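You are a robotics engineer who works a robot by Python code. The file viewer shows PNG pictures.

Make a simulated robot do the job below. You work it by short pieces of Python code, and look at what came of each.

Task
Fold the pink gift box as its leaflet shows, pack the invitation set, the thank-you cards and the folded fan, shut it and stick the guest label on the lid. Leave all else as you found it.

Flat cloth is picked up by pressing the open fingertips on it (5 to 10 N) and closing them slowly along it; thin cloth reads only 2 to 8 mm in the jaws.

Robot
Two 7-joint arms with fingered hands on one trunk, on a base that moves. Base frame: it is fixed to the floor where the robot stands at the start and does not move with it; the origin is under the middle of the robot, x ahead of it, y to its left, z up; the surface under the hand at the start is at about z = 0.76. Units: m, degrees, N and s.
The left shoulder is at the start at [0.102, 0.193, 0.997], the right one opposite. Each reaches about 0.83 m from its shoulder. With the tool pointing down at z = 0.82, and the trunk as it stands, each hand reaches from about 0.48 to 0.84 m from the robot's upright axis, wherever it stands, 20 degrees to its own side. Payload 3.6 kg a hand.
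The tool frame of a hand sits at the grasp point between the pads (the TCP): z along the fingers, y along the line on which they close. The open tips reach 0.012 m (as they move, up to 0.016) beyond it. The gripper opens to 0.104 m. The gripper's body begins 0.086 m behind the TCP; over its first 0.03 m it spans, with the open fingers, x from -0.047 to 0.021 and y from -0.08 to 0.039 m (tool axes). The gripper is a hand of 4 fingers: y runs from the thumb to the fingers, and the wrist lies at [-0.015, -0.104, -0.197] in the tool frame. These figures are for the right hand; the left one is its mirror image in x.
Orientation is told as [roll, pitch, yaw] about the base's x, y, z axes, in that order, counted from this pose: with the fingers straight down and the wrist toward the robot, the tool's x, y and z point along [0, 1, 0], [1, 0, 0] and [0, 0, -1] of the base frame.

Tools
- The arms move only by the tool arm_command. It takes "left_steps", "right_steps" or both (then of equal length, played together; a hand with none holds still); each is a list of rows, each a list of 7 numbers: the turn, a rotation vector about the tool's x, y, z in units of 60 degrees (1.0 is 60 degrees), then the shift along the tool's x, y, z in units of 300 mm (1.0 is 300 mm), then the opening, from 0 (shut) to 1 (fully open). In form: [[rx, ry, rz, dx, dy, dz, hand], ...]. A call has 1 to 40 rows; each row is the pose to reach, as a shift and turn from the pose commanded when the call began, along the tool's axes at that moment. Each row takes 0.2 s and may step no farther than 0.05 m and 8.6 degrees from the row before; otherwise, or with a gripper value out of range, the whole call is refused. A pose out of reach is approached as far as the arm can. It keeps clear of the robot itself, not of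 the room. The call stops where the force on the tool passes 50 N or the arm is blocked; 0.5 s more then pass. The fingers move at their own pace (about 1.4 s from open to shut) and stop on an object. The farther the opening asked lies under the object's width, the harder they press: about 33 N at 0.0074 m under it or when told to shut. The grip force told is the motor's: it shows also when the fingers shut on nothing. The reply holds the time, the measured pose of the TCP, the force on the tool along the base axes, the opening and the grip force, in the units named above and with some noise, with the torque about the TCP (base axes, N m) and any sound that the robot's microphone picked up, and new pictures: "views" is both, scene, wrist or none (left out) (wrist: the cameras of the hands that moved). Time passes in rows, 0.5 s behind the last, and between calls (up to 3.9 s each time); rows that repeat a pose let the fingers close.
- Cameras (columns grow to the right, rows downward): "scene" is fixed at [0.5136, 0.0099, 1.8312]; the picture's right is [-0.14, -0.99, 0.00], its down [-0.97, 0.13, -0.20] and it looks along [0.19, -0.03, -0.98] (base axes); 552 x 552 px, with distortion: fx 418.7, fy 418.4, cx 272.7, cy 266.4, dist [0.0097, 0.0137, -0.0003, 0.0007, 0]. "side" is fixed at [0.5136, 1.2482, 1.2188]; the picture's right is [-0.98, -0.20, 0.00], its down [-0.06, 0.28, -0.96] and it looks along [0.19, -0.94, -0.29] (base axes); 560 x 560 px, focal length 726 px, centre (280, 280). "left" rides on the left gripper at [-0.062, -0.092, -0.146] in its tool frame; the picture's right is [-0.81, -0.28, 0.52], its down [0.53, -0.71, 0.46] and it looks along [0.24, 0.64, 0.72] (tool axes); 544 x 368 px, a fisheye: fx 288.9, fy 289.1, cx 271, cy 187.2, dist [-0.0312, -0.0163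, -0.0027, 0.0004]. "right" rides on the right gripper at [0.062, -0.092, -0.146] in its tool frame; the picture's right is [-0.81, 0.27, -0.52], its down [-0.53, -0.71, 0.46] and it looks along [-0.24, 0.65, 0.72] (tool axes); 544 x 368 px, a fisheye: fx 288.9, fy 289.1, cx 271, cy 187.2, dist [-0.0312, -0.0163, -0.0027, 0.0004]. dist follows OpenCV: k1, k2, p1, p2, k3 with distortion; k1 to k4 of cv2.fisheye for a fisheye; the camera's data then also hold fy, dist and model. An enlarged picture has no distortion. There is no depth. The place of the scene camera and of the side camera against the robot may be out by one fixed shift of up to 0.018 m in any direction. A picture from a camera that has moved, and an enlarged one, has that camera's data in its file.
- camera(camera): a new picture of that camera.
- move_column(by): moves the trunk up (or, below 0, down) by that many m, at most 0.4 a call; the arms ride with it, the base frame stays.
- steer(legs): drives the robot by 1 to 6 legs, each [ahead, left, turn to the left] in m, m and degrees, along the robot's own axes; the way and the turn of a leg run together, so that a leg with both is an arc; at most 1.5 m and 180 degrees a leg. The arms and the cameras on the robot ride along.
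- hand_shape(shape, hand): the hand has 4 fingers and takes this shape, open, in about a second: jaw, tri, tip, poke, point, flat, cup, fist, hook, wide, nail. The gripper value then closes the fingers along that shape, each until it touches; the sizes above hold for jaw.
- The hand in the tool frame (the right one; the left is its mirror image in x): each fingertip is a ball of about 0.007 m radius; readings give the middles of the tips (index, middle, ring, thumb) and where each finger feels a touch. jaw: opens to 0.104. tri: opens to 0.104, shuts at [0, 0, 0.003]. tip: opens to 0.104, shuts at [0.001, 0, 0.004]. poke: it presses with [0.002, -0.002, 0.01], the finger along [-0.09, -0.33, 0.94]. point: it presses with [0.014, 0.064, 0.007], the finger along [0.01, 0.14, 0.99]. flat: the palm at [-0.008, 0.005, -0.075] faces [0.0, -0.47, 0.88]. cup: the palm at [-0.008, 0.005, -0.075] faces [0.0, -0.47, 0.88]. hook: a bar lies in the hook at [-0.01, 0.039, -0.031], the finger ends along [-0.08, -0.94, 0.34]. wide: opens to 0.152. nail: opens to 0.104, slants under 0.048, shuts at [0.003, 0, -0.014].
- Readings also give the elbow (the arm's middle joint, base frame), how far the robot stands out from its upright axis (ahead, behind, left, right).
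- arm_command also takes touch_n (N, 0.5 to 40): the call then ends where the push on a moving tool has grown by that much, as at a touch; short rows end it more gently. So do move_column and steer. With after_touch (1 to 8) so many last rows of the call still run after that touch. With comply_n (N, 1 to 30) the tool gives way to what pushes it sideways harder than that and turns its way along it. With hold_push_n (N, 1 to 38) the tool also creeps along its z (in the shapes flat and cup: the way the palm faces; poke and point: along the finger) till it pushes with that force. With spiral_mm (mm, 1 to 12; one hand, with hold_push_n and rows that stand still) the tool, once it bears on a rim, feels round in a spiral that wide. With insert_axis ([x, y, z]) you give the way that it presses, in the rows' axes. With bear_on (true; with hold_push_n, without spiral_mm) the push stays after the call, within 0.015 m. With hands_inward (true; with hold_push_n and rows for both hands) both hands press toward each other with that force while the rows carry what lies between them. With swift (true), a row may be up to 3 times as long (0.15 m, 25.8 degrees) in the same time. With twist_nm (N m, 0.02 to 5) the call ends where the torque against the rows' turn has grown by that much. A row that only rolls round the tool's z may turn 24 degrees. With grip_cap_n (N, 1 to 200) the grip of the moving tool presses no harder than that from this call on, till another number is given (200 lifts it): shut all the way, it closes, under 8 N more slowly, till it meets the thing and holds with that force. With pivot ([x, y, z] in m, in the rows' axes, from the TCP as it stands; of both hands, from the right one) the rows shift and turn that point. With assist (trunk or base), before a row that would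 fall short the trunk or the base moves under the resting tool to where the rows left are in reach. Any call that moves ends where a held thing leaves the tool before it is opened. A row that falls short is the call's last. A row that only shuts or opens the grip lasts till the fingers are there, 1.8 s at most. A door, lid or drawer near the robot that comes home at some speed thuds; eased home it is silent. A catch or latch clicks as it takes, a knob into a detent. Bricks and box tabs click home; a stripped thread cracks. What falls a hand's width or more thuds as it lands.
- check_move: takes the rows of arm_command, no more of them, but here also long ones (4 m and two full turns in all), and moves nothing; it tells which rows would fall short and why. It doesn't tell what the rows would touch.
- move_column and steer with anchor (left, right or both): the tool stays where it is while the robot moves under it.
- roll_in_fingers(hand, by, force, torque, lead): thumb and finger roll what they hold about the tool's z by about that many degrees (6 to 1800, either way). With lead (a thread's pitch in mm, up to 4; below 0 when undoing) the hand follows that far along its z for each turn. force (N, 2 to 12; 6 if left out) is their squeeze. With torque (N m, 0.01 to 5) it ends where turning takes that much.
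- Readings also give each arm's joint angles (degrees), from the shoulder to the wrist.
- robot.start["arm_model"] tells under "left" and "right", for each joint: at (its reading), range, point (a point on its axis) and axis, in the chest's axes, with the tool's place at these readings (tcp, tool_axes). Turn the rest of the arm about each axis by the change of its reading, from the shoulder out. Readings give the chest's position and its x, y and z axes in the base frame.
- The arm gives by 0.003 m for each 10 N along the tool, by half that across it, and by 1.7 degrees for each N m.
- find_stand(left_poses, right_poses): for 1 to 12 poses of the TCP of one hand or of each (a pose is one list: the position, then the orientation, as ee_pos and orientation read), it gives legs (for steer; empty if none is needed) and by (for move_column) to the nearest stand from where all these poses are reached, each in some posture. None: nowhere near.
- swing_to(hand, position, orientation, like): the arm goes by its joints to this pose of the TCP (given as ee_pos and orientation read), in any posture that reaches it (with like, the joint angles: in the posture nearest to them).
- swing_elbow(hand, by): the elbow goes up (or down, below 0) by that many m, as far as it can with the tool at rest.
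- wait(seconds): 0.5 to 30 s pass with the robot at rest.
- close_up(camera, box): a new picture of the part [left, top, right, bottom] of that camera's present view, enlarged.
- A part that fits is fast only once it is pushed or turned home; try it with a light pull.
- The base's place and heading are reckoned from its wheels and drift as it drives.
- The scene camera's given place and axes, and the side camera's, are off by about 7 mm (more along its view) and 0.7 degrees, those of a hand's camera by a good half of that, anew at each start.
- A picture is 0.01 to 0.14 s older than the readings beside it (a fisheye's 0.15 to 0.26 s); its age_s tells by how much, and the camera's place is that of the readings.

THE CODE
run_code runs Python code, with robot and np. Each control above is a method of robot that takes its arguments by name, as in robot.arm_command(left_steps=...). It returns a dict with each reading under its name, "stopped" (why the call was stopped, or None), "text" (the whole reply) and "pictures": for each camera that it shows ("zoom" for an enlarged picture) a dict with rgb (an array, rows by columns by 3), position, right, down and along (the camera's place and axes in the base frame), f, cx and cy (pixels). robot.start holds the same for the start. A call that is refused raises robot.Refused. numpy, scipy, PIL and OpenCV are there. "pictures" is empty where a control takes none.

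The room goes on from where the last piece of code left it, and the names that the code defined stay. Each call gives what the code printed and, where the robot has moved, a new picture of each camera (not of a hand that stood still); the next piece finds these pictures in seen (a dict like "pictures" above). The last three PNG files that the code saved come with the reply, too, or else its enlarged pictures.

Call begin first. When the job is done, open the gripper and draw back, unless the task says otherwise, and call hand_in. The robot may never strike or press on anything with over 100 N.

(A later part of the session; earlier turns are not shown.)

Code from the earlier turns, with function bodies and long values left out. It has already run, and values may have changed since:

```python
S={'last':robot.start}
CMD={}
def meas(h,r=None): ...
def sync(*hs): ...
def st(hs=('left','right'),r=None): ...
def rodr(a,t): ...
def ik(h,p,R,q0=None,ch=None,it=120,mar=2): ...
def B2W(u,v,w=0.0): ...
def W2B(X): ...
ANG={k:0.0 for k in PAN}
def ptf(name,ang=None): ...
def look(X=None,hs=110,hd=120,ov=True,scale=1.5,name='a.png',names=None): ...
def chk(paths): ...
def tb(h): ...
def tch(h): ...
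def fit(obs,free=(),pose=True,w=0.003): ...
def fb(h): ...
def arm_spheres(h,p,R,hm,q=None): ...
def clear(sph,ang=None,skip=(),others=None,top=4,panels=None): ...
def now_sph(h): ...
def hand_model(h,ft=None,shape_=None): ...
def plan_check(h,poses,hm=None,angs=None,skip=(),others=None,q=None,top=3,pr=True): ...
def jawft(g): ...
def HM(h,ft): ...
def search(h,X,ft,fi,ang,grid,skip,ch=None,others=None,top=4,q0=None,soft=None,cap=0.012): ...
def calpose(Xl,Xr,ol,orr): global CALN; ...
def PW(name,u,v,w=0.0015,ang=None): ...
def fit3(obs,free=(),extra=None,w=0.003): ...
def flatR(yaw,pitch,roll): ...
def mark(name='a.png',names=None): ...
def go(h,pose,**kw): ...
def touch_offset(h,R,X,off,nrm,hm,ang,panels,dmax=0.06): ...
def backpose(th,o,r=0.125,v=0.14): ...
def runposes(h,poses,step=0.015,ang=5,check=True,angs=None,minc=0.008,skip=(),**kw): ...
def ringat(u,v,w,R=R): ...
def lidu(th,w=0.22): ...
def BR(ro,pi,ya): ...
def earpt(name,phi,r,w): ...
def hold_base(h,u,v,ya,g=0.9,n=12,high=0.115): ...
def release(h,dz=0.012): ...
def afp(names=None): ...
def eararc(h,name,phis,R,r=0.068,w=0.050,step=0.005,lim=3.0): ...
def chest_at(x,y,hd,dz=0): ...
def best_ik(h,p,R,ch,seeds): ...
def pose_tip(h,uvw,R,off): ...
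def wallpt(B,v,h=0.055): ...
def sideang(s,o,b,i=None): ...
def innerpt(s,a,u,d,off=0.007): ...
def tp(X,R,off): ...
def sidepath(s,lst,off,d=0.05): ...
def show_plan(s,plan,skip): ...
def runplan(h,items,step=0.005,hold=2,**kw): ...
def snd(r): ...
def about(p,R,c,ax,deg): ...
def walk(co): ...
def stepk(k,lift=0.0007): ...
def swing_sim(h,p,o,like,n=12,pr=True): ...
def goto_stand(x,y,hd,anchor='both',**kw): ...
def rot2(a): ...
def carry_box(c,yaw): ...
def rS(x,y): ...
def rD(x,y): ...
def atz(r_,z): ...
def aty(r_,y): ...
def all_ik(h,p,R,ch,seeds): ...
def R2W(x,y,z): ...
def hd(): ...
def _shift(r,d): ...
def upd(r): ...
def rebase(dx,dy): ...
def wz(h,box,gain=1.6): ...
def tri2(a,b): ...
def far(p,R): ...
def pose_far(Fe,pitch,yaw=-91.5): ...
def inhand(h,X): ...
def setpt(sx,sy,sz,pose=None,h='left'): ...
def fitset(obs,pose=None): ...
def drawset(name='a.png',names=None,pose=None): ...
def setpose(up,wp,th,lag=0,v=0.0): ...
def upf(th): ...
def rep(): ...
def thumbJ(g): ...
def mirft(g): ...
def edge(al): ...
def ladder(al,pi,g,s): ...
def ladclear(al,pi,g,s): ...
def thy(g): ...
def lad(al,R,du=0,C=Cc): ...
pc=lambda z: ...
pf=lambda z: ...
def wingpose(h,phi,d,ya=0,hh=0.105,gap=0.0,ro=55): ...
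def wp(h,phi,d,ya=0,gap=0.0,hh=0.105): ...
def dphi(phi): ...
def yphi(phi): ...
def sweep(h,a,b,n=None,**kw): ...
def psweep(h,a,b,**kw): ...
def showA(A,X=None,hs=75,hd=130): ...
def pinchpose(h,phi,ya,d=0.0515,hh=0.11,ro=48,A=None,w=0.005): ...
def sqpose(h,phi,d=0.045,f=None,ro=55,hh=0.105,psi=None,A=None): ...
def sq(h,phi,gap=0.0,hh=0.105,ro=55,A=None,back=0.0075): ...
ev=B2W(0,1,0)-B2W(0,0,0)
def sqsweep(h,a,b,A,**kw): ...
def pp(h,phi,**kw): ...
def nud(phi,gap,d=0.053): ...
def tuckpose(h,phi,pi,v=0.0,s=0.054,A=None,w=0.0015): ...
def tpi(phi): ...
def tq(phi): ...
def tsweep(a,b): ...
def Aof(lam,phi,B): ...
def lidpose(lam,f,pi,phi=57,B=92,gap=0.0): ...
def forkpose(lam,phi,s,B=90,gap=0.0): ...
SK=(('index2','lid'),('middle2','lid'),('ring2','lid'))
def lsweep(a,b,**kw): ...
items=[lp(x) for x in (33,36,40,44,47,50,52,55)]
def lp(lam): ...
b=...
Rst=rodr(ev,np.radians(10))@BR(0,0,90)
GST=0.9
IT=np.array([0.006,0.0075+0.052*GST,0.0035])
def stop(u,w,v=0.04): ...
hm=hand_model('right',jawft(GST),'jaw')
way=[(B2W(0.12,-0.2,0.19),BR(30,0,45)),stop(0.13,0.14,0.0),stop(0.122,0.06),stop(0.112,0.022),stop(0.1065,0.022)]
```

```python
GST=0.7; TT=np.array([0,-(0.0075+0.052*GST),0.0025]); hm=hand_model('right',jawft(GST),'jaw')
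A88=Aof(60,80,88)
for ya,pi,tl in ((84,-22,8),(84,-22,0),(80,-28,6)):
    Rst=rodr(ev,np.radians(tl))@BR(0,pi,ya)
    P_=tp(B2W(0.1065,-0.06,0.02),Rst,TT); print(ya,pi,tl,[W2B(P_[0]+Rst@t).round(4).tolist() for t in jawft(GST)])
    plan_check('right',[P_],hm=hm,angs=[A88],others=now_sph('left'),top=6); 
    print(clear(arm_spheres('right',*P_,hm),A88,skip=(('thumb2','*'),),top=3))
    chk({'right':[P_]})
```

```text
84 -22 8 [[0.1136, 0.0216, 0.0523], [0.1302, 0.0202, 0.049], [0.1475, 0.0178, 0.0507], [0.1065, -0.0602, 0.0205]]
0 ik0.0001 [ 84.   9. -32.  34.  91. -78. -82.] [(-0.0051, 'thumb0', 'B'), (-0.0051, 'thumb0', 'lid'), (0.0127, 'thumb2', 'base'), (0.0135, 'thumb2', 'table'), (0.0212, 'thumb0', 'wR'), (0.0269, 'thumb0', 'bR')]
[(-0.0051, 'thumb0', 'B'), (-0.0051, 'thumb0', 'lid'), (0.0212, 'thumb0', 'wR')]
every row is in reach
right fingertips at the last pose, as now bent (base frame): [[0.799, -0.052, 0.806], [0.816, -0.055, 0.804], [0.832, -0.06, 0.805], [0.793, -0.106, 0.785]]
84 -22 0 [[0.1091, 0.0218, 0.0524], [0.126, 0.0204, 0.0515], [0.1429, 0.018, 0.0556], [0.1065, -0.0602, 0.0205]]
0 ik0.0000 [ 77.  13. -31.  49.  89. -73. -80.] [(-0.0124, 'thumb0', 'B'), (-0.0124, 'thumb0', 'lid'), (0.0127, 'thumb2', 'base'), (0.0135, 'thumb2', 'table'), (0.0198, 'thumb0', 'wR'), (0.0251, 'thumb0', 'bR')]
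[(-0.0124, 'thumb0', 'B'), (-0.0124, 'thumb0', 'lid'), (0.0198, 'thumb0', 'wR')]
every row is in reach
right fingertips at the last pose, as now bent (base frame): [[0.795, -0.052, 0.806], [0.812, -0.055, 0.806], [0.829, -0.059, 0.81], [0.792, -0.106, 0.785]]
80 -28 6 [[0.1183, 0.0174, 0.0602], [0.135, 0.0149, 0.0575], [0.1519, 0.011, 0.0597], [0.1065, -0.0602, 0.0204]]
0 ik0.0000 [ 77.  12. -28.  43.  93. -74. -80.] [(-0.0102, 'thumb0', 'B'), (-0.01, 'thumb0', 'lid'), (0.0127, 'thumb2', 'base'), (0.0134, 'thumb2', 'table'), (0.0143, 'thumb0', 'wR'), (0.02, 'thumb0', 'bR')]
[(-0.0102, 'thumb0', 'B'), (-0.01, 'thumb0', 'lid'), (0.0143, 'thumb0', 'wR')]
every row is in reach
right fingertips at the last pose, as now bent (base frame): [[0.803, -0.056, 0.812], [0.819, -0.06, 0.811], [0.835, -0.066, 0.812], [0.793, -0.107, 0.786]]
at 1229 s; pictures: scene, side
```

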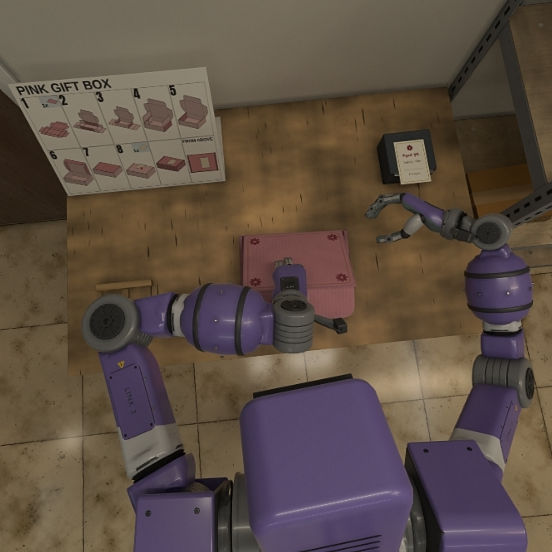

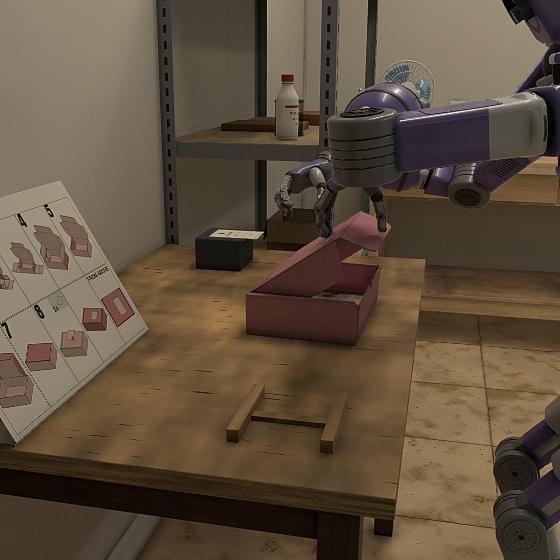

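```python
def grp(P_,A,pre): 
    P,r,tg=arm_spheres('right',*P_,hm); m=[t.startswith(pre) for t in tg]; return clear((P[m],r[m],[t for t,k in zip(tg,m) if k]),A,panels=['B','lid','base','oR','bR'],top=1)[0]
eu=B2W(1,0,0)-B2W(0,0,0)
for ya,pi,tl in ((90,-22,6),(92,-22,6),(94,-20,4),(92,-15,4),(90,-12,6)):
    Rst=rodr(ev,np.radians(tl))@BR(0,pi,ya)
    P_=tp(B2W(0.114,-0.05,0.028),Rst,TT)
    q,e=ik('right',*P_,np.array(S['last']['right_joint angles']),it=100)
    print(ya,pi,tl,grp(P_,A88,'thumb'),grp(P_,A88,'index'),grp(P_,A88,'palm'),grp(P_,A88,'cam'),q.round(0),round(e,4),clear(arm_spheres('right',*P_,hm,q),A88,others=now_sph('left'),panels=[],top=2))
```

```text
90 -22 6 (0.0034, 'thumb0', 'B') (0.0037, 'index2', 'B') (0.0455, 'palm', 'lid') (0.0411, 'cam', 'lid') [ 94.   2. -32.  11.  92. -82. -97.] 0.0004 [(0.0215, 'thumb2', 'table'), (0.0612, 'fore', 'other')]
92 -22 6 (0.0043, 'thumb0', 'B') (0.0009, 'index2', 'B') (0.0462, 'palm', 'lid') (0.0435, 'cam', 'lid') [ 92.   4. -33.  15.  91. -83. -95.] 0.0042 [(0.0215, 'thumb2', 'table'), (0.0687, 'upper', 'other')]
94 -20 4 (0.0036, 'thumb0', 'B') (-0.0044, 'index1', 'B') (0.0445, 'palm', 'lid') (0.0431, 'cam', 'lid') [ 95.   2. -34.  11.  90. -84. -99.] 0.0015 [(0.0215, 'thumb2', 'table'), (0.0567, 'fore', 'other')]
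92 -15 4 (0.0031, 'thumb0', 'B') (-0.0021, 'index1', 'B') (0.0415, 'palm', 'lid') (0.0425, 'cam', 'lid') [ 90.   5. -37.  26.  87. -81. -88.] 0.0002 [(0.0215, 'thumb2', 'table'), (0.079, 'upper', 'other')]
90 -12 6 (0.0045, 'thumb0', 'B') (0.0021, 'index1', 'B') (0.0416, 'palm', 'lid') (0.0466, 'cam', 'lid') [ 91.   4. -38.  24.  86. -80. -85.] 0.0003 [(0.0215, 'thumb2', 'table'), (0.0706, 'upper', 'other')]
at 1229 s; pictures: none, as the robot has not moved
```

```python
Rst=rodr(ev,np.radians(6))@BR(0,-20,90); PST=tp(B2W(0.112,-0.055,0.028),Rst,TT)
print(grp(PST,A88,'thumb'),grp(PST,A88,'index'))
for st_ in ((0.2,-0.012,-4.3),(0.2,-0.012,10),(0.2,-0.04,10),(0.19,-0.04,15)):
    ch=chest_at(*st_); print(st_)
    q,e=ik('right',*PST,np.array(S['last']['right_joint angles']),ch,it=100,mar=3); print('  R',round(e,4),q.round(0))
    q=np.array(S['last']['left_joint angles'])
    for P_ in (CMD['left'],forkpose(62,85,0.052,89)[0],forkpose(73,96,0.045,88)[0],lidpose(90,0.03,-20)[0]):
        q,e=ik('left',*P_,q,ch,it=100,mar=3); print('  L',round(e,4),q.round(0))
```

```text
(0.0016, 'thumb0', 'B') (0.0011, 'index1', 'B')
(0.2, -0.012, -4.3)
  R 0.0002 [ 90.   6. -34.  23.  90. -82. -90.]
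  L 0.0 [ 110.   27.  -83.  126.   55. -100.   94.]
  L 0.0001 [ 106.   25.  -97.  132.   27. -102.  104.]
  L 0.0001 [ 102.   24. -106.  131.   12. -103.  107.]
  L 0.0001 [ 107.   13. -124.  134.   11. -112.  128.]
(0.2, -0.012, 10)
  R 0.0 [ 71.  28. -24.  56.  93. -81. -75.]
  L 0.0 [111.  10. -85. 115.  55. -95.  87.]
  L 0.0001 [107.  10. -98. 122.  28. -95.  98.]
  L 0.0001 [ 104.    9. -106.  121.   14.  -95.  103.]
  L 0.0 [  98.    7. -115.  127.    4. -104.  109.]
(0.2, -0.04, 10)
  R 0.0 [ 72.  26. -26.  57.  92. -78. -73.]
  L 0.0 [111.  15. -84. 118.  55. -95.  85.]
  L 0.0001 [106.  16. -97. 126.  27. -94.  96.]
  L 0.0001 [ 103.   15. -105.  125.   12.  -94.  100.]
  L 0.0 [  96.   14. -114.  131.   -0. -103.  106.]
(0.19, -0.04, 15)
  R 0.0002 [ 68.  31. -22.  59.  94. -78. -73.]
  L 0.0 [111.   9. -85. 112.  55. -92.  81.]
  L 0.0001 [107.  11. -97. 120.  28. -90.  92.]
  L 0.0001 [ 103.   11. -104.  120.   13.  -89.   97.]
  L 0.0 [  97.   10. -113.  127.    1.  -98.  104.]
at 1229 s; pictures: none, as the robot has not moved
```

```python
r=goto_stand(0.195,-0.025,10); st()
look(B2W(0.0,-0.05,0.12),hs=110,hd=115); mark()
```

```text
None [np.float64(0.1969), np.float64(-0.023600000000000003), 10.3] []
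left p [ 0.6238 -0.0433  0.9367] o [-0.3, 7.5, -4.0] F [1.3, 0.2, 0.9] M [0.01, -0.02, 0.0] w 0.0809 gf 0.0 q [110.8, 12.2, -84.5, 115.5, 54.7, -94.9, 85.5]
right p [ 0.7504 -0.2385  0.937 ] o [55.1, -0.1, 13.1] F [0.2, -0.3, 0.2] M [0.02, -0.02, -0.01] w 0.0441 gf 0.2 q [38.0, 54.4, 5.2, 91.4, 104.9, -65.2, 9.5]
   >> left_touch: [-, [0.0118, 0.0476, 0.0105], -, -]
at 1232 s; pictures: scene, side, a.png
```

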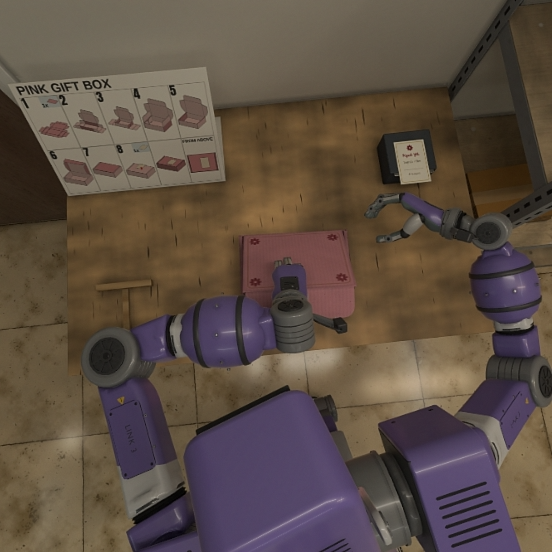

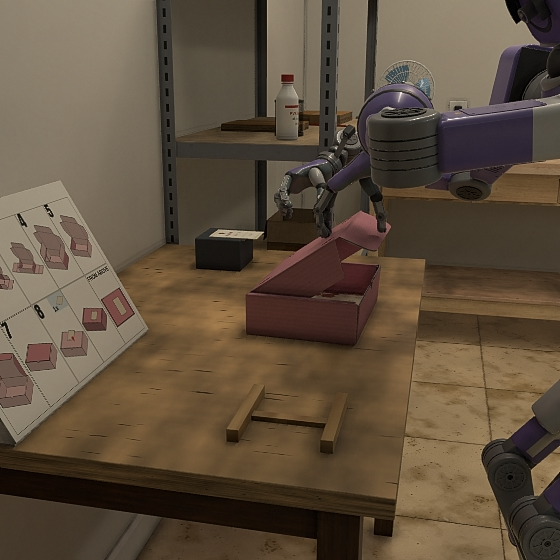

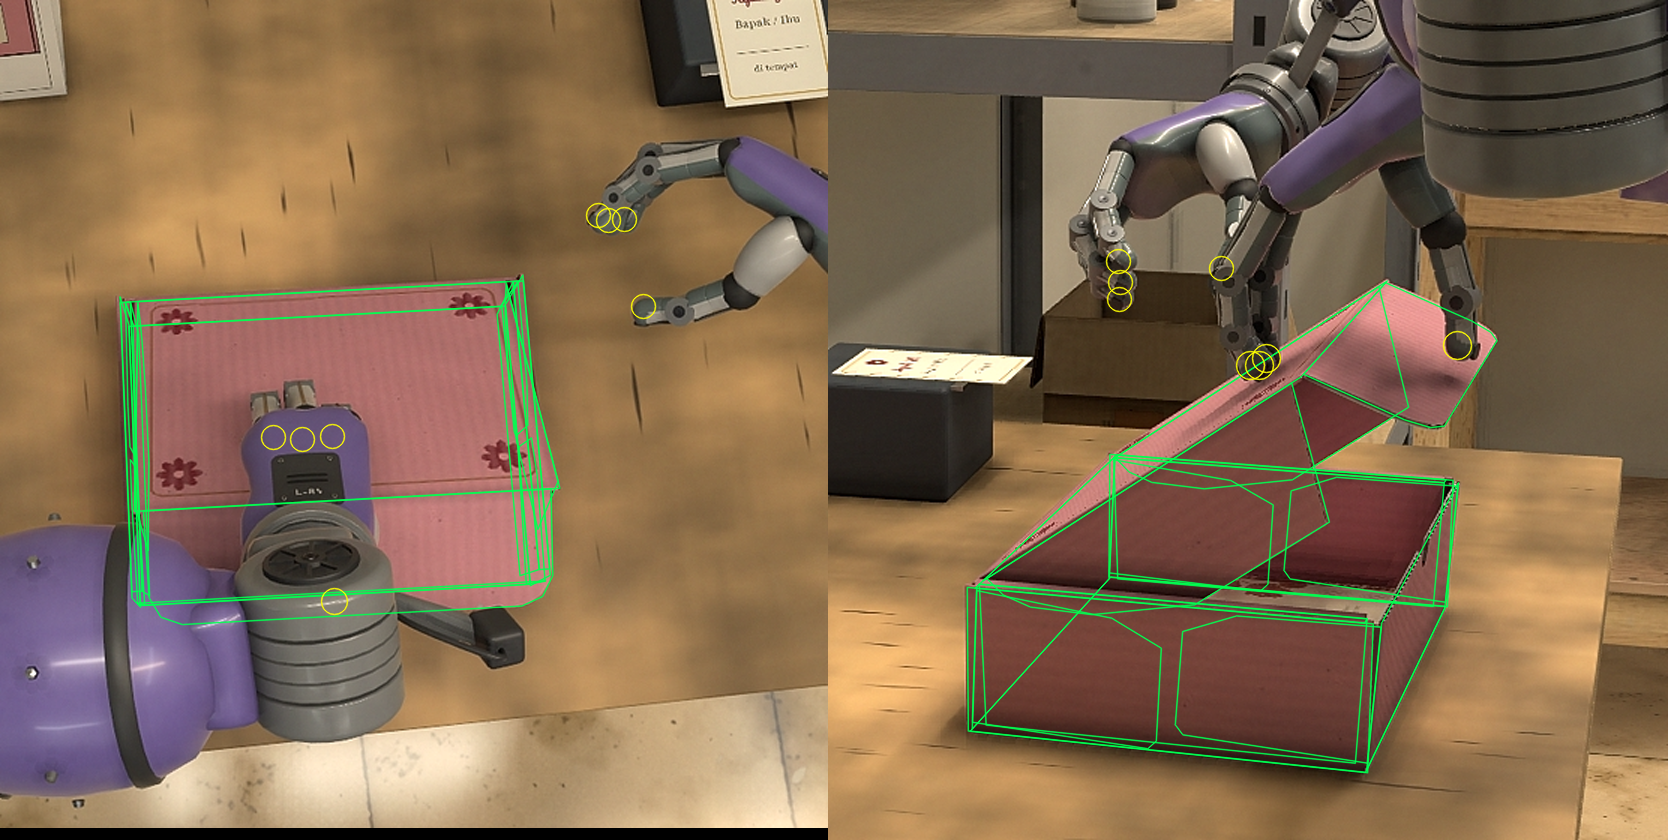

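```python
def off(P_,du=0,dv=0,dw=0): return (P_[0]+du*eu+dv*ev+[0,0,dw],P_[1])
way=[(B2W(0.11,-0.2,0.18),BR(30,0,40)),off(PST,0.02,-0.06,0.11),off(PST,0.015,0,0.05),off(PST,0.01,0,0)]
r=runposes('right',way,step=0.015,ang=4,g=GST,hold=1,minc=0.005); sync('right')
r=runposes('right',[off(PST,0.0)],step=0.003,hold=2,minc=-0.002); st('right'); print(tb('right'))
look(B2W(0.03,-0.02,0.10),hs=100,hd=115); mark()
```

```text
right min clearance (0.0146, 'index2', 'B', 32, 33)
right min clearance (0.0058, 'index2', 'B', 3, 4)
right p [ 0.7997 -0.0812  0.8026] o [6.3, -20.2, 83.4] F [-0.3, -0.1, 0.0] M [-0.01, 0.01, -0.02] w 0.0704 gf 0.1 q [71.0, 26.2, -22.1, 55.8, 90.4, -80.6, -74.4]
   >> left_touch: [-, [0.0118, 0.0487, 0.0114], -, -]
   >> right joints allow a turn about the tool's z of: [140.0, -20.0]
[[ 0.1074  0.0283  0.0548]
 [ 0.1245  0.0285  0.054 ]
 [ 0.1414  0.0272  0.0562]
 [ 0.1099 -0.0537  0.025 ]]
at 1241 s; pictures: scene, right, side, a.png
```

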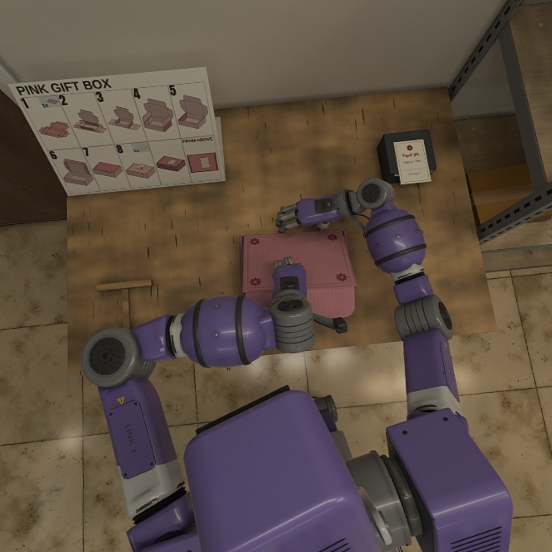

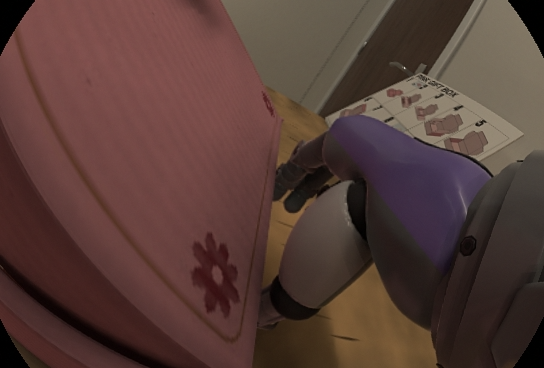

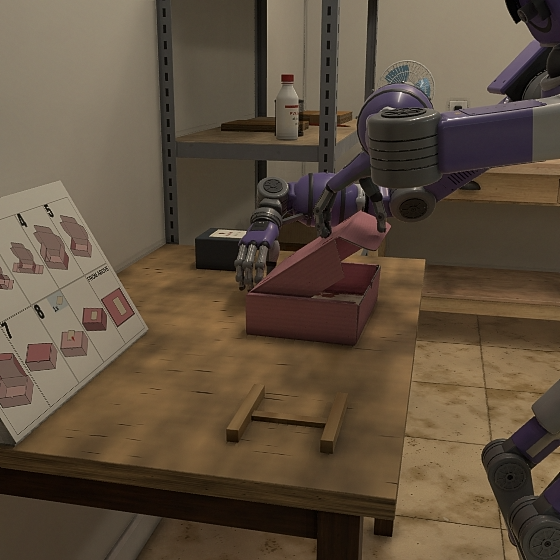

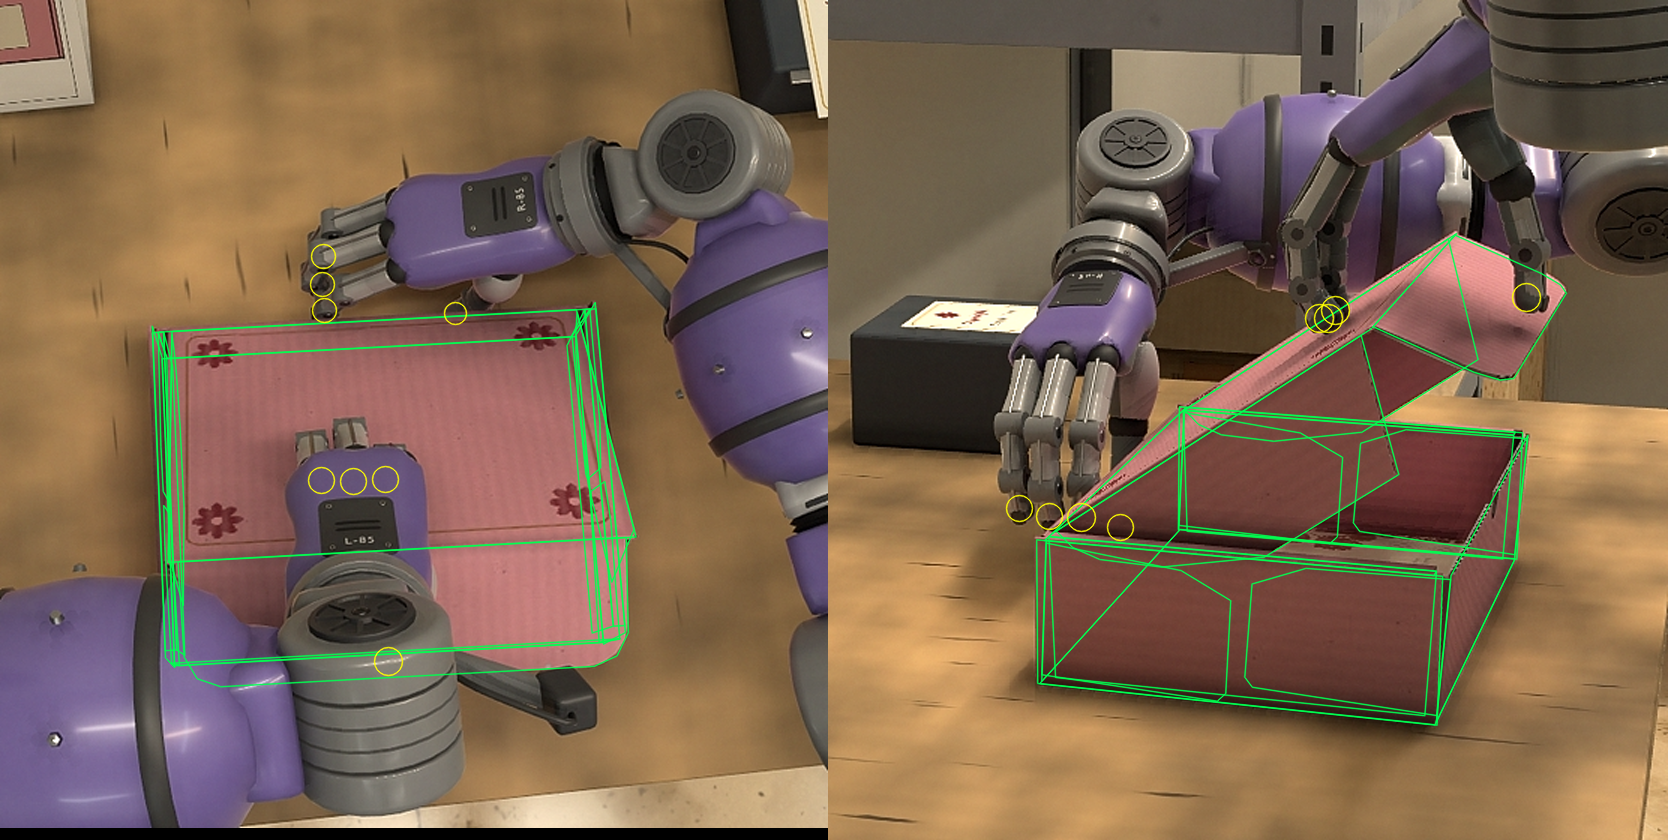

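```python
def fsweep(a,b,n=8,shift=0.0,**kw):
    a=np.array(a,float); b=np.array(b,float); P=[]
    for k in range(1,n+1):
        x=a+(b-a)*k/n; P.append(off(forkpose(*x)[0],shift))
    r=runposes('left',P,step=0.004,ang=2.5,hold=3,check=False,**kw)
    print(b,'F',fb('left'),'R',fb('right'),r['stopped'],tch('left'),tch('right'),snd(r),W2B(meas('left')[0]-P[-1][0]+B2W(0,0,0)).round(4)); return r
sync('left')
r=runposes('left',[forkpose(55,56,0.054,92)[0]],step=0.003,ang=2,hold=1,check=False)
fsweep((55,56,0.054,92),(58,70,0.054,91)); fsweep((58,70,0.054,91),(61,85,0.054,89.5))
showA(Aof(61,85,89.5),B2W(0.0,0,0.09),100,100)
```

```text
[58.    70.     0.054 91.   ] F [-1.4 -0.3  0.9] R [-0.  -0.3 -0.2] None [None, None, None, [0.0, -0.0469, 0.0096]] None [] [0.0002 0.0018 0.0012]
[61.    85.     0.054 89.5  ] F [-2.6 -0.1  1.5] R [0.3 0.  0. ] None [None, None, None, [-0.0013, -0.0461, 0.008]] [[0.0135, 0.0466, -0.0128], None, None, None] [] [-0.0013 -0.0007 -0.0009]
at 1247 s; pictures: scene, left, side, a.png
```

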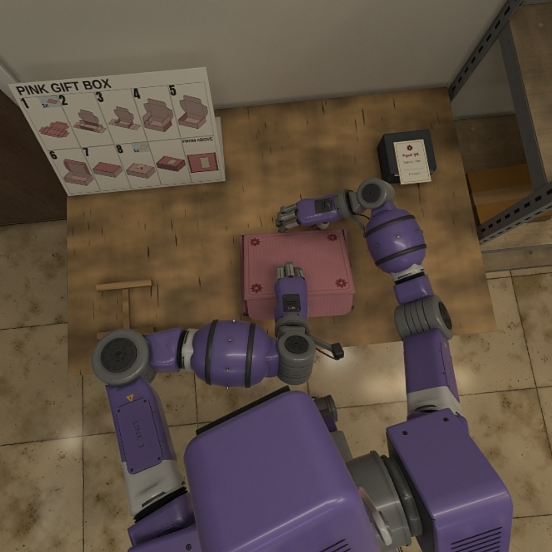

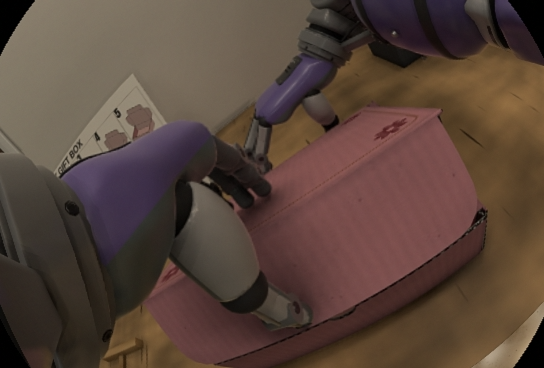

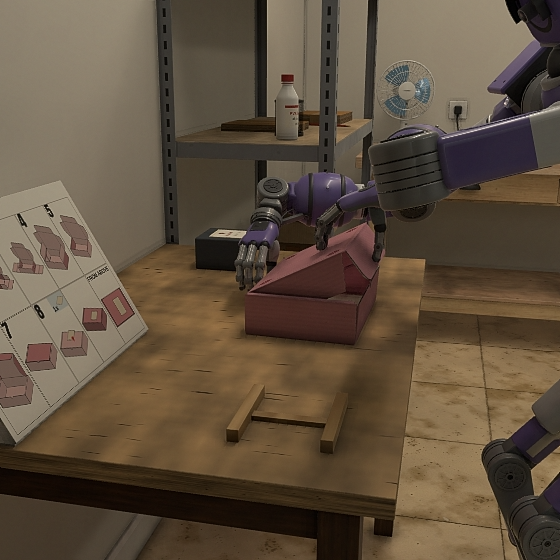

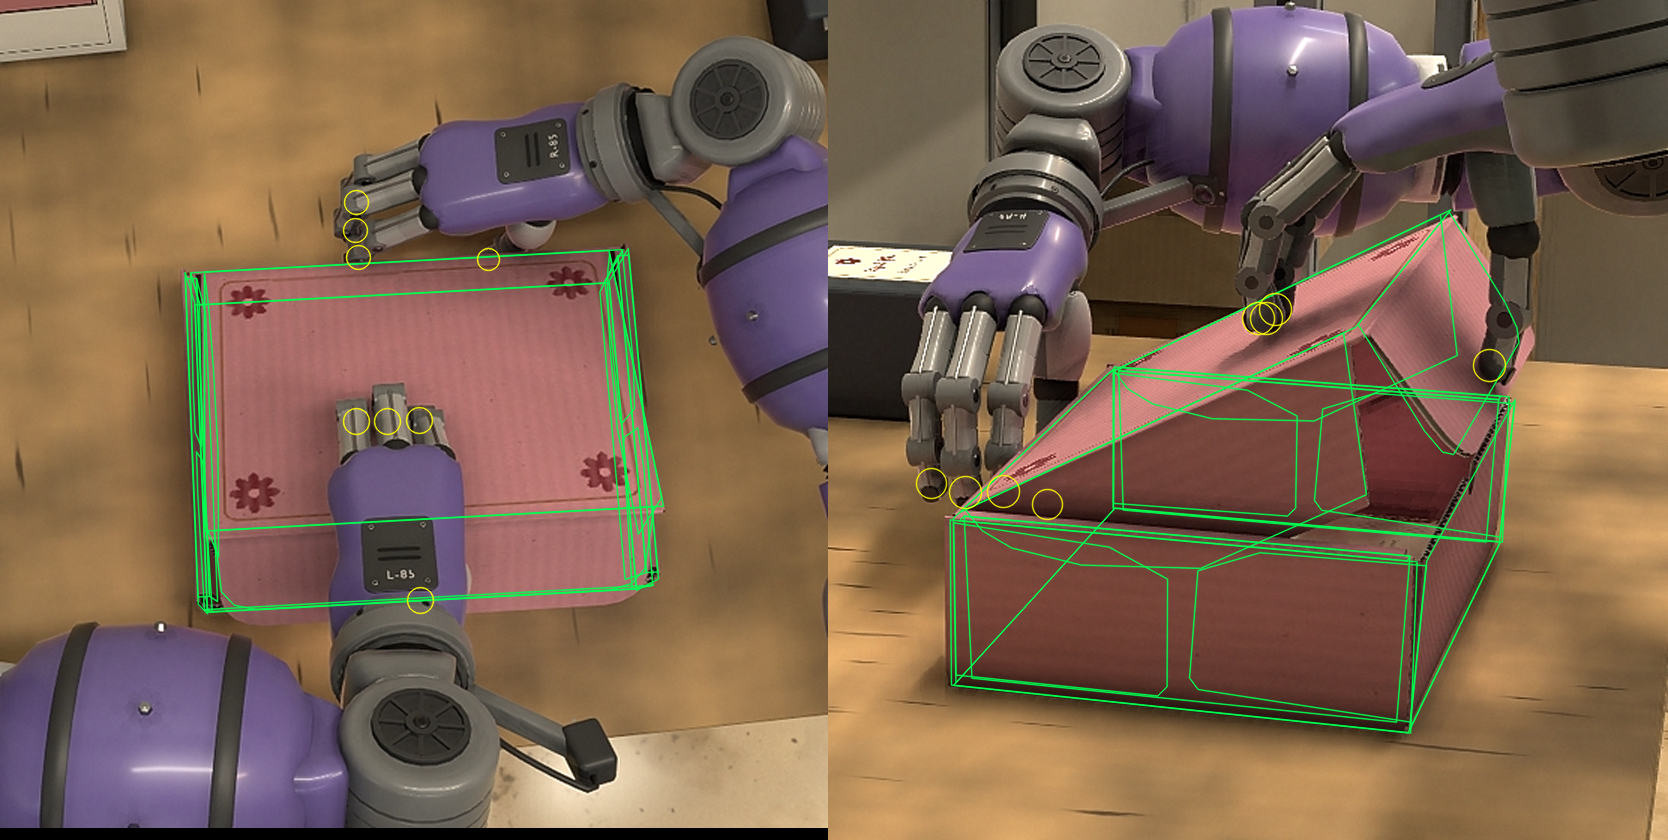

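```python
ANG.update(B=90,lid=63,tuck=76)
fit([('base',0.097,0.133,(948,684)),('base',-0.097,0.133,(1408,731)),('F',-0.17,0.1283,(1423,563)),('F',-0.17,-0.1283,(1507,399)),('lid',0.3595,-0.12,(663,510)),('lid',0.3595,0.12,(1362,331)),('lid',0.3595,-0.12,(1455,214)),('wL',0.331,0.184,(1368,505)),('B',0.17,0.1283,(955,517)),('oL',0.098,0.2047,(184,271)),('oR',0.098,-0.2047,(627,247)),('tuck',0.427,0.097,(252,624)),('tuck',0.427,-0.097,(608,604)),('tuck',0.427,0.097,(1472,455))],free=('B','lid','tuck'),w=0.0015)
mark()
R_,t_=ptf('tuck'); print('thumb on tuck',(R_.T@(tb('left')[3]-t_)).round(4),'tip',W2B(PW('tuck',0.427,0,0)).round(4), tb('left'))
```

```text
BOX {'c': array([ 0.6904, -0.0584]), 'yaw': -4.168837718854525} {'B': 91.3, 'lid': 60.6, 'tuck': 78.7} res mm [1.1 1.9 0.9 2.1 1.  1.3 0.8 1.5 0.7 0.7 0.9 2.  0.6 0.7]
thumb on tuck [ 0.4119  0.0071 -0.0024] tip [-0.1159 -0.      0.1124] [[-0.0123  0.0021  0.1425]
 [-0.0119  0.0192  0.1424]
 [-0.012   0.0363  0.1463]
 [-0.1082  0.0071  0.1256]]
at 1247 s; pictures: a.png
```

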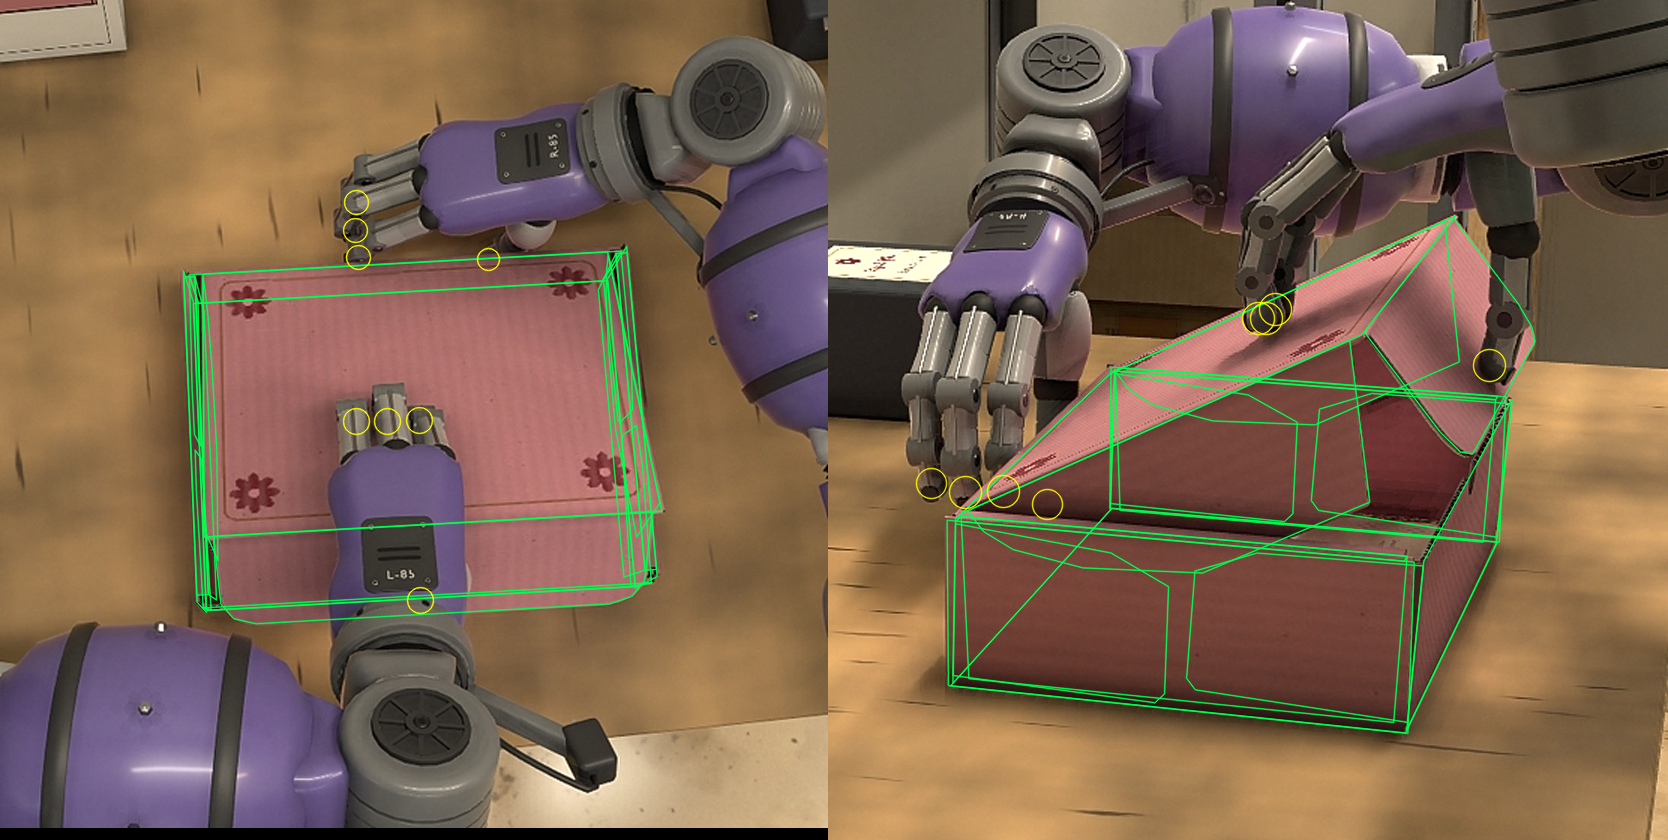

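```python
sync('left'); print(W2B(CMD['left'][0]),W2B(forkpose(61.9,78.7,0.0525,91.3,-0.005)[0][0]),forkpose(61.9,78.7,0.0525,91.3,-0.005)[2:])
fsweep((61.9,78.7,0.0525,91.3,-0.005),(64,97,0.0525,90.5,-0.005),n=10)
showA(Aof(64,97,90.5),B2W(-0.03,0,0.09),90,80)
```

```text
[-0.0602  0.0086  0.1376] [-0.0597  0.01    0.1368] (np.float64(0.0645), np.float64(-9.9))
[64.     97.      0.0525 90.5    -0.005 ] F [-3.3 -0.8  1.3] R [ 2.9 -0.4 -0.1] None [None, None, None, [0.0002, -0.0438, 0.0054]] [[0.0138, 0.0473, -0.0128], None, None, None] [] [ 0.0001 -0.0015 -0.0002]
at 1250 s; pictures: scene, left, side, a.png
```

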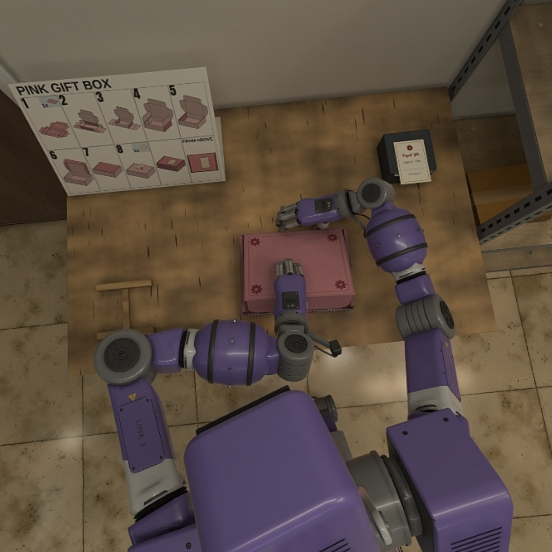

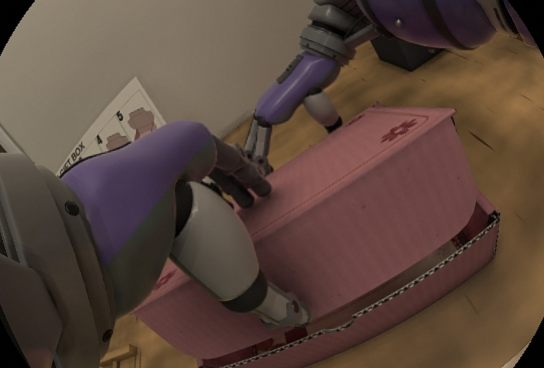

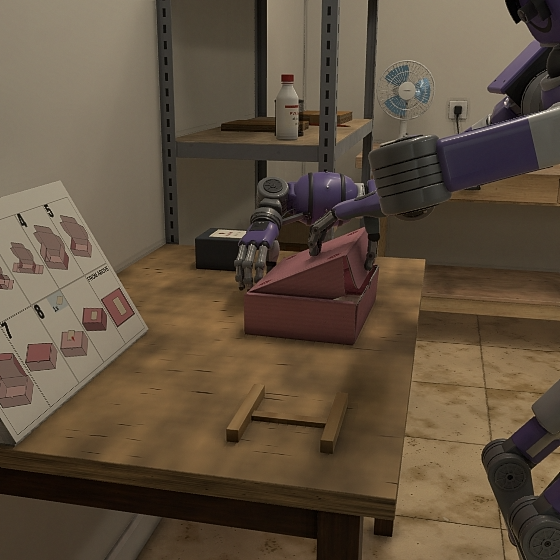

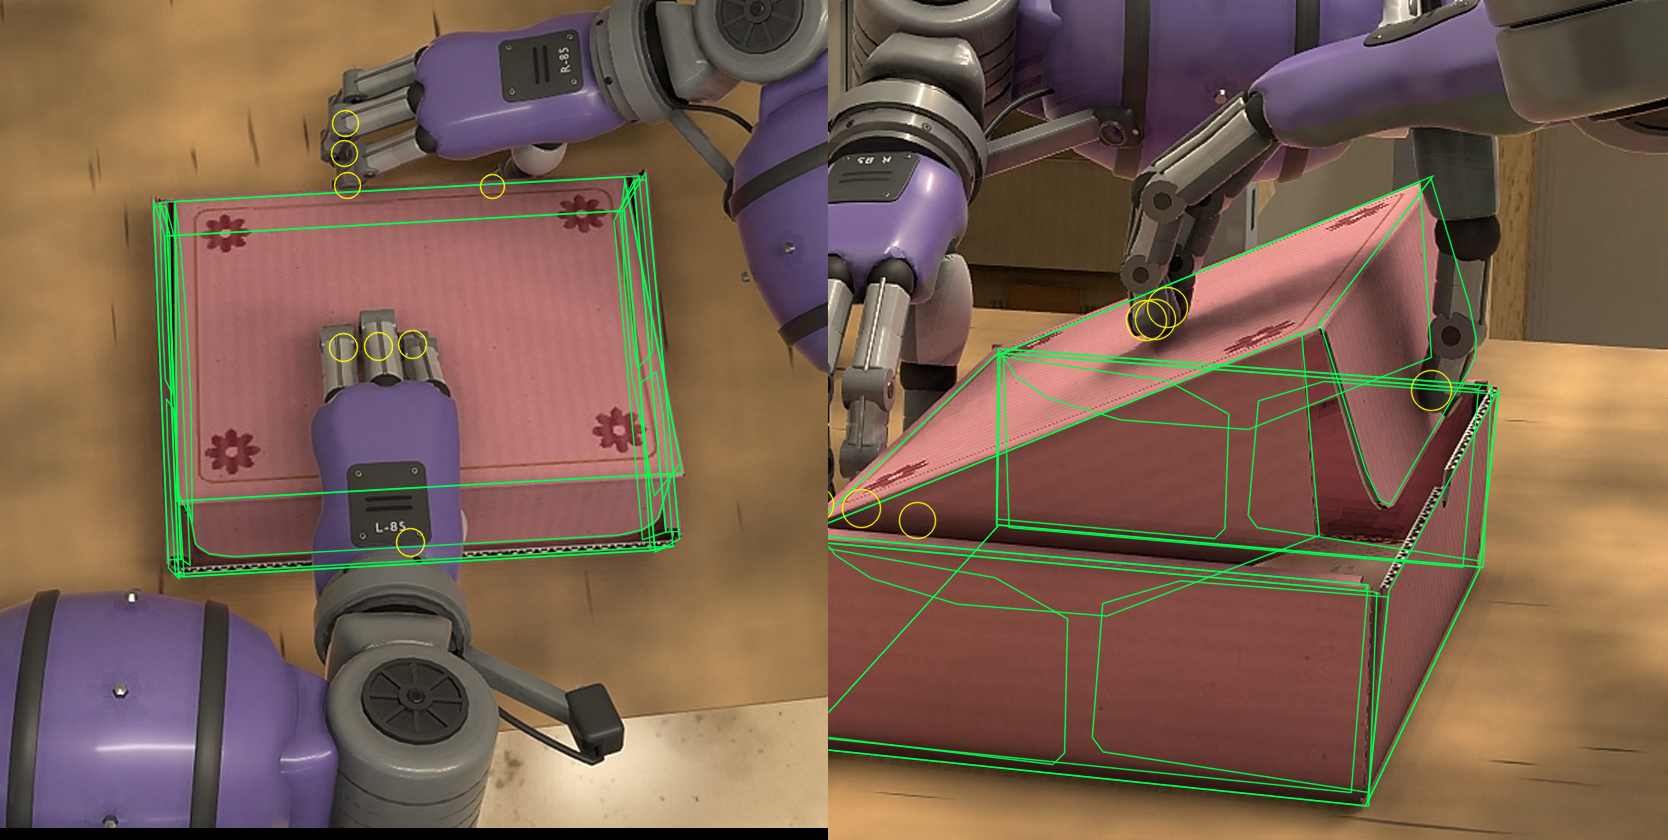

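```python
ANG.update(B=90.5,lid=63.5,tuck=96.5)
fit([('base',-0.097,0.133,(1364,803)),('F',-0.17,0.1283,(1383,594)),('F',-0.17,-0.1283,(1492,387)),('F',-0.17,0.1283,(177,571)),('F',-0.17,-0.1283,(674,541)),('lid',0.3595,-0.12,(682,472)),('lid',0.3595,0.12,(1322,329)),('lid',0.3595,-0.12,(1431,178)),('oL',0.098,0.2047,(154,199)),('oR',0.098,-0.2047,(645,171)),('tuck',0.427,0.097,(232,556)),('tuck',0.427,-0.097,(626,534)),('tuck',0.427,0.097,(1389,505))],free=('B','lid','tuck','F'),w=0.0015)
mark()
R_,t_=ptf('tuck'); print('thumb on tuck',(R_.T@(tb('left')[3]-t_)).round(4),'tip',W2B(PW('tuck',0.427,0,0)).round(4),'wall',W2B(PW('F',-0.17,0,0.003)).round(4), tb('left'))
```

```text
BOX {'c': array([ 0.6909, -0.0592]), 'yaw': -3.955794164541566} {'B': 90.8, 'lid': 63.4, 'tuck': 97.2, 'F': 87.7} res mm [0.9 1.7 0.2 0.3 0.5 0.9 0.9 0.7 0.2 0.5 1.8 3.5 0.5]
thumb on tuck [ 0.4112  0.0097 -0.0031] tip [-0.0976 -0.      0.0933] wall [-0.0985 -0.      0.0745] [[-0.0001  0.0029  0.1303]
 [ 0.0003  0.02    0.1302]
 [ 0.      0.0371  0.1341]
 [-0.0956  0.0097  0.1092]]
at 1250 s; pictures: a.png
```

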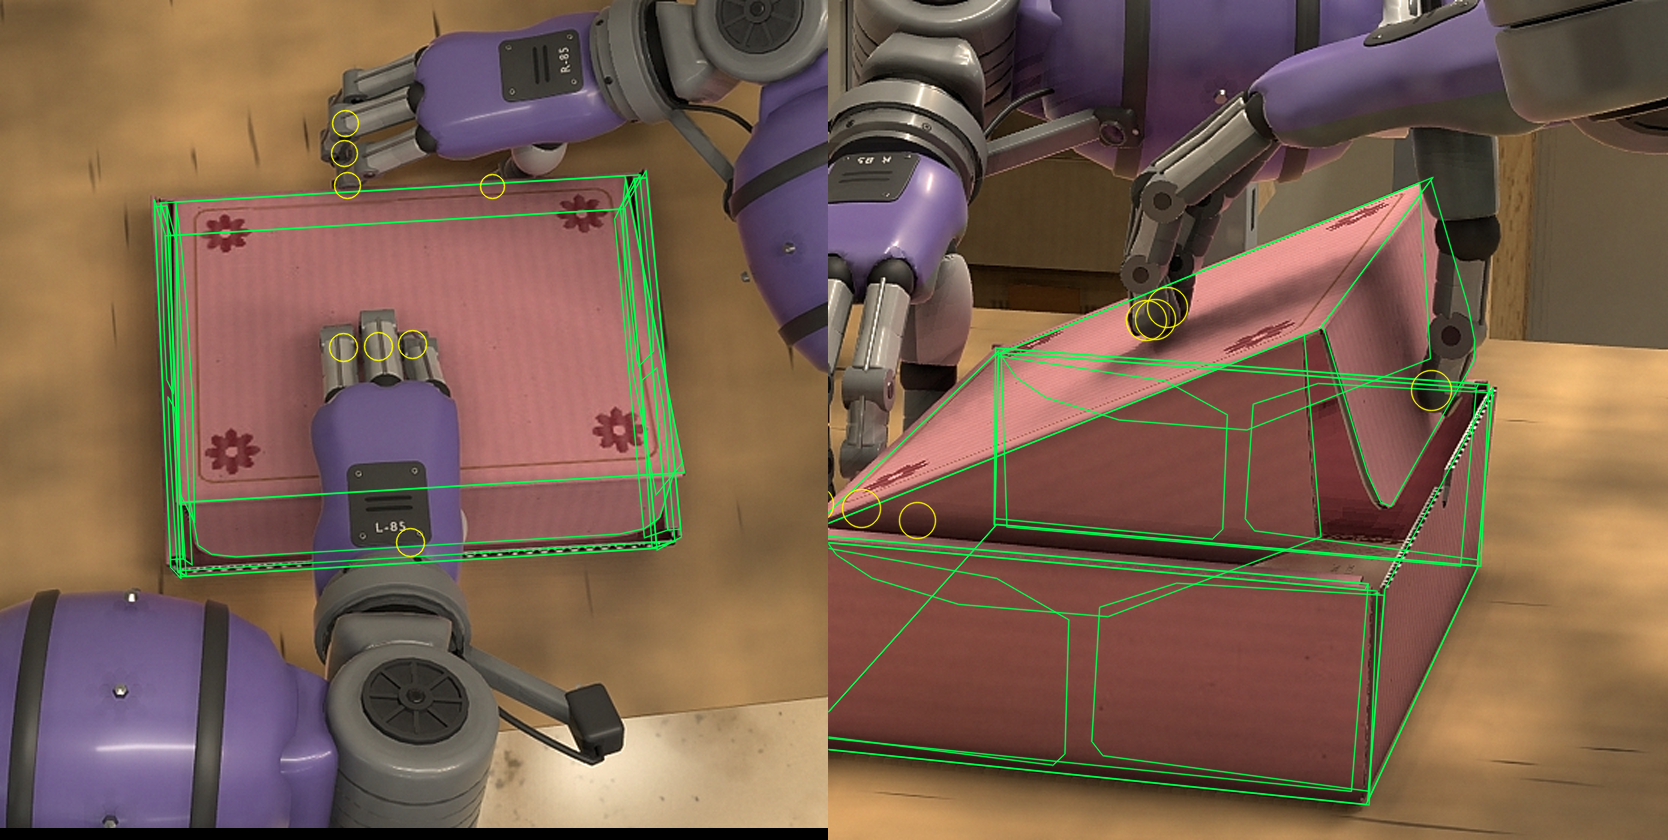

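```python
sync('left'); a=(64.2,97.2,0.0517,90.8,-0.0044); print(W2B(CMD['left'][0]),W2B(forkpose(*a)[0][0]))
b=(67.3,101,0.051,90.8,-0.0044); fsweep(a,b,n=8)
A=Aof(67.3,101,90.8); print(W2B(PW('tuck',0.427,0,0,A)))
showA(A,B2W(-0.06,0,0.09),80,55)
```

```text
[-0.0477  0.0095  0.1231] [-0.0479  0.01    0.1232]
[ 67.3    101.       0.051   90.8     -0.0044] F [-3.5 -0.7  0.9] R [ 2.7 -0.4 -0.5] None [None, None, None, [-0.0006, -0.0433, 0.0047]] [[0.0136, 0.047, -0.0128], None, None, None] [] [-0.0007 -0.0003  0.0004]
[-0.094   0.      0.0818]
at 1253 s; pictures: scene, left, side, a.png
```

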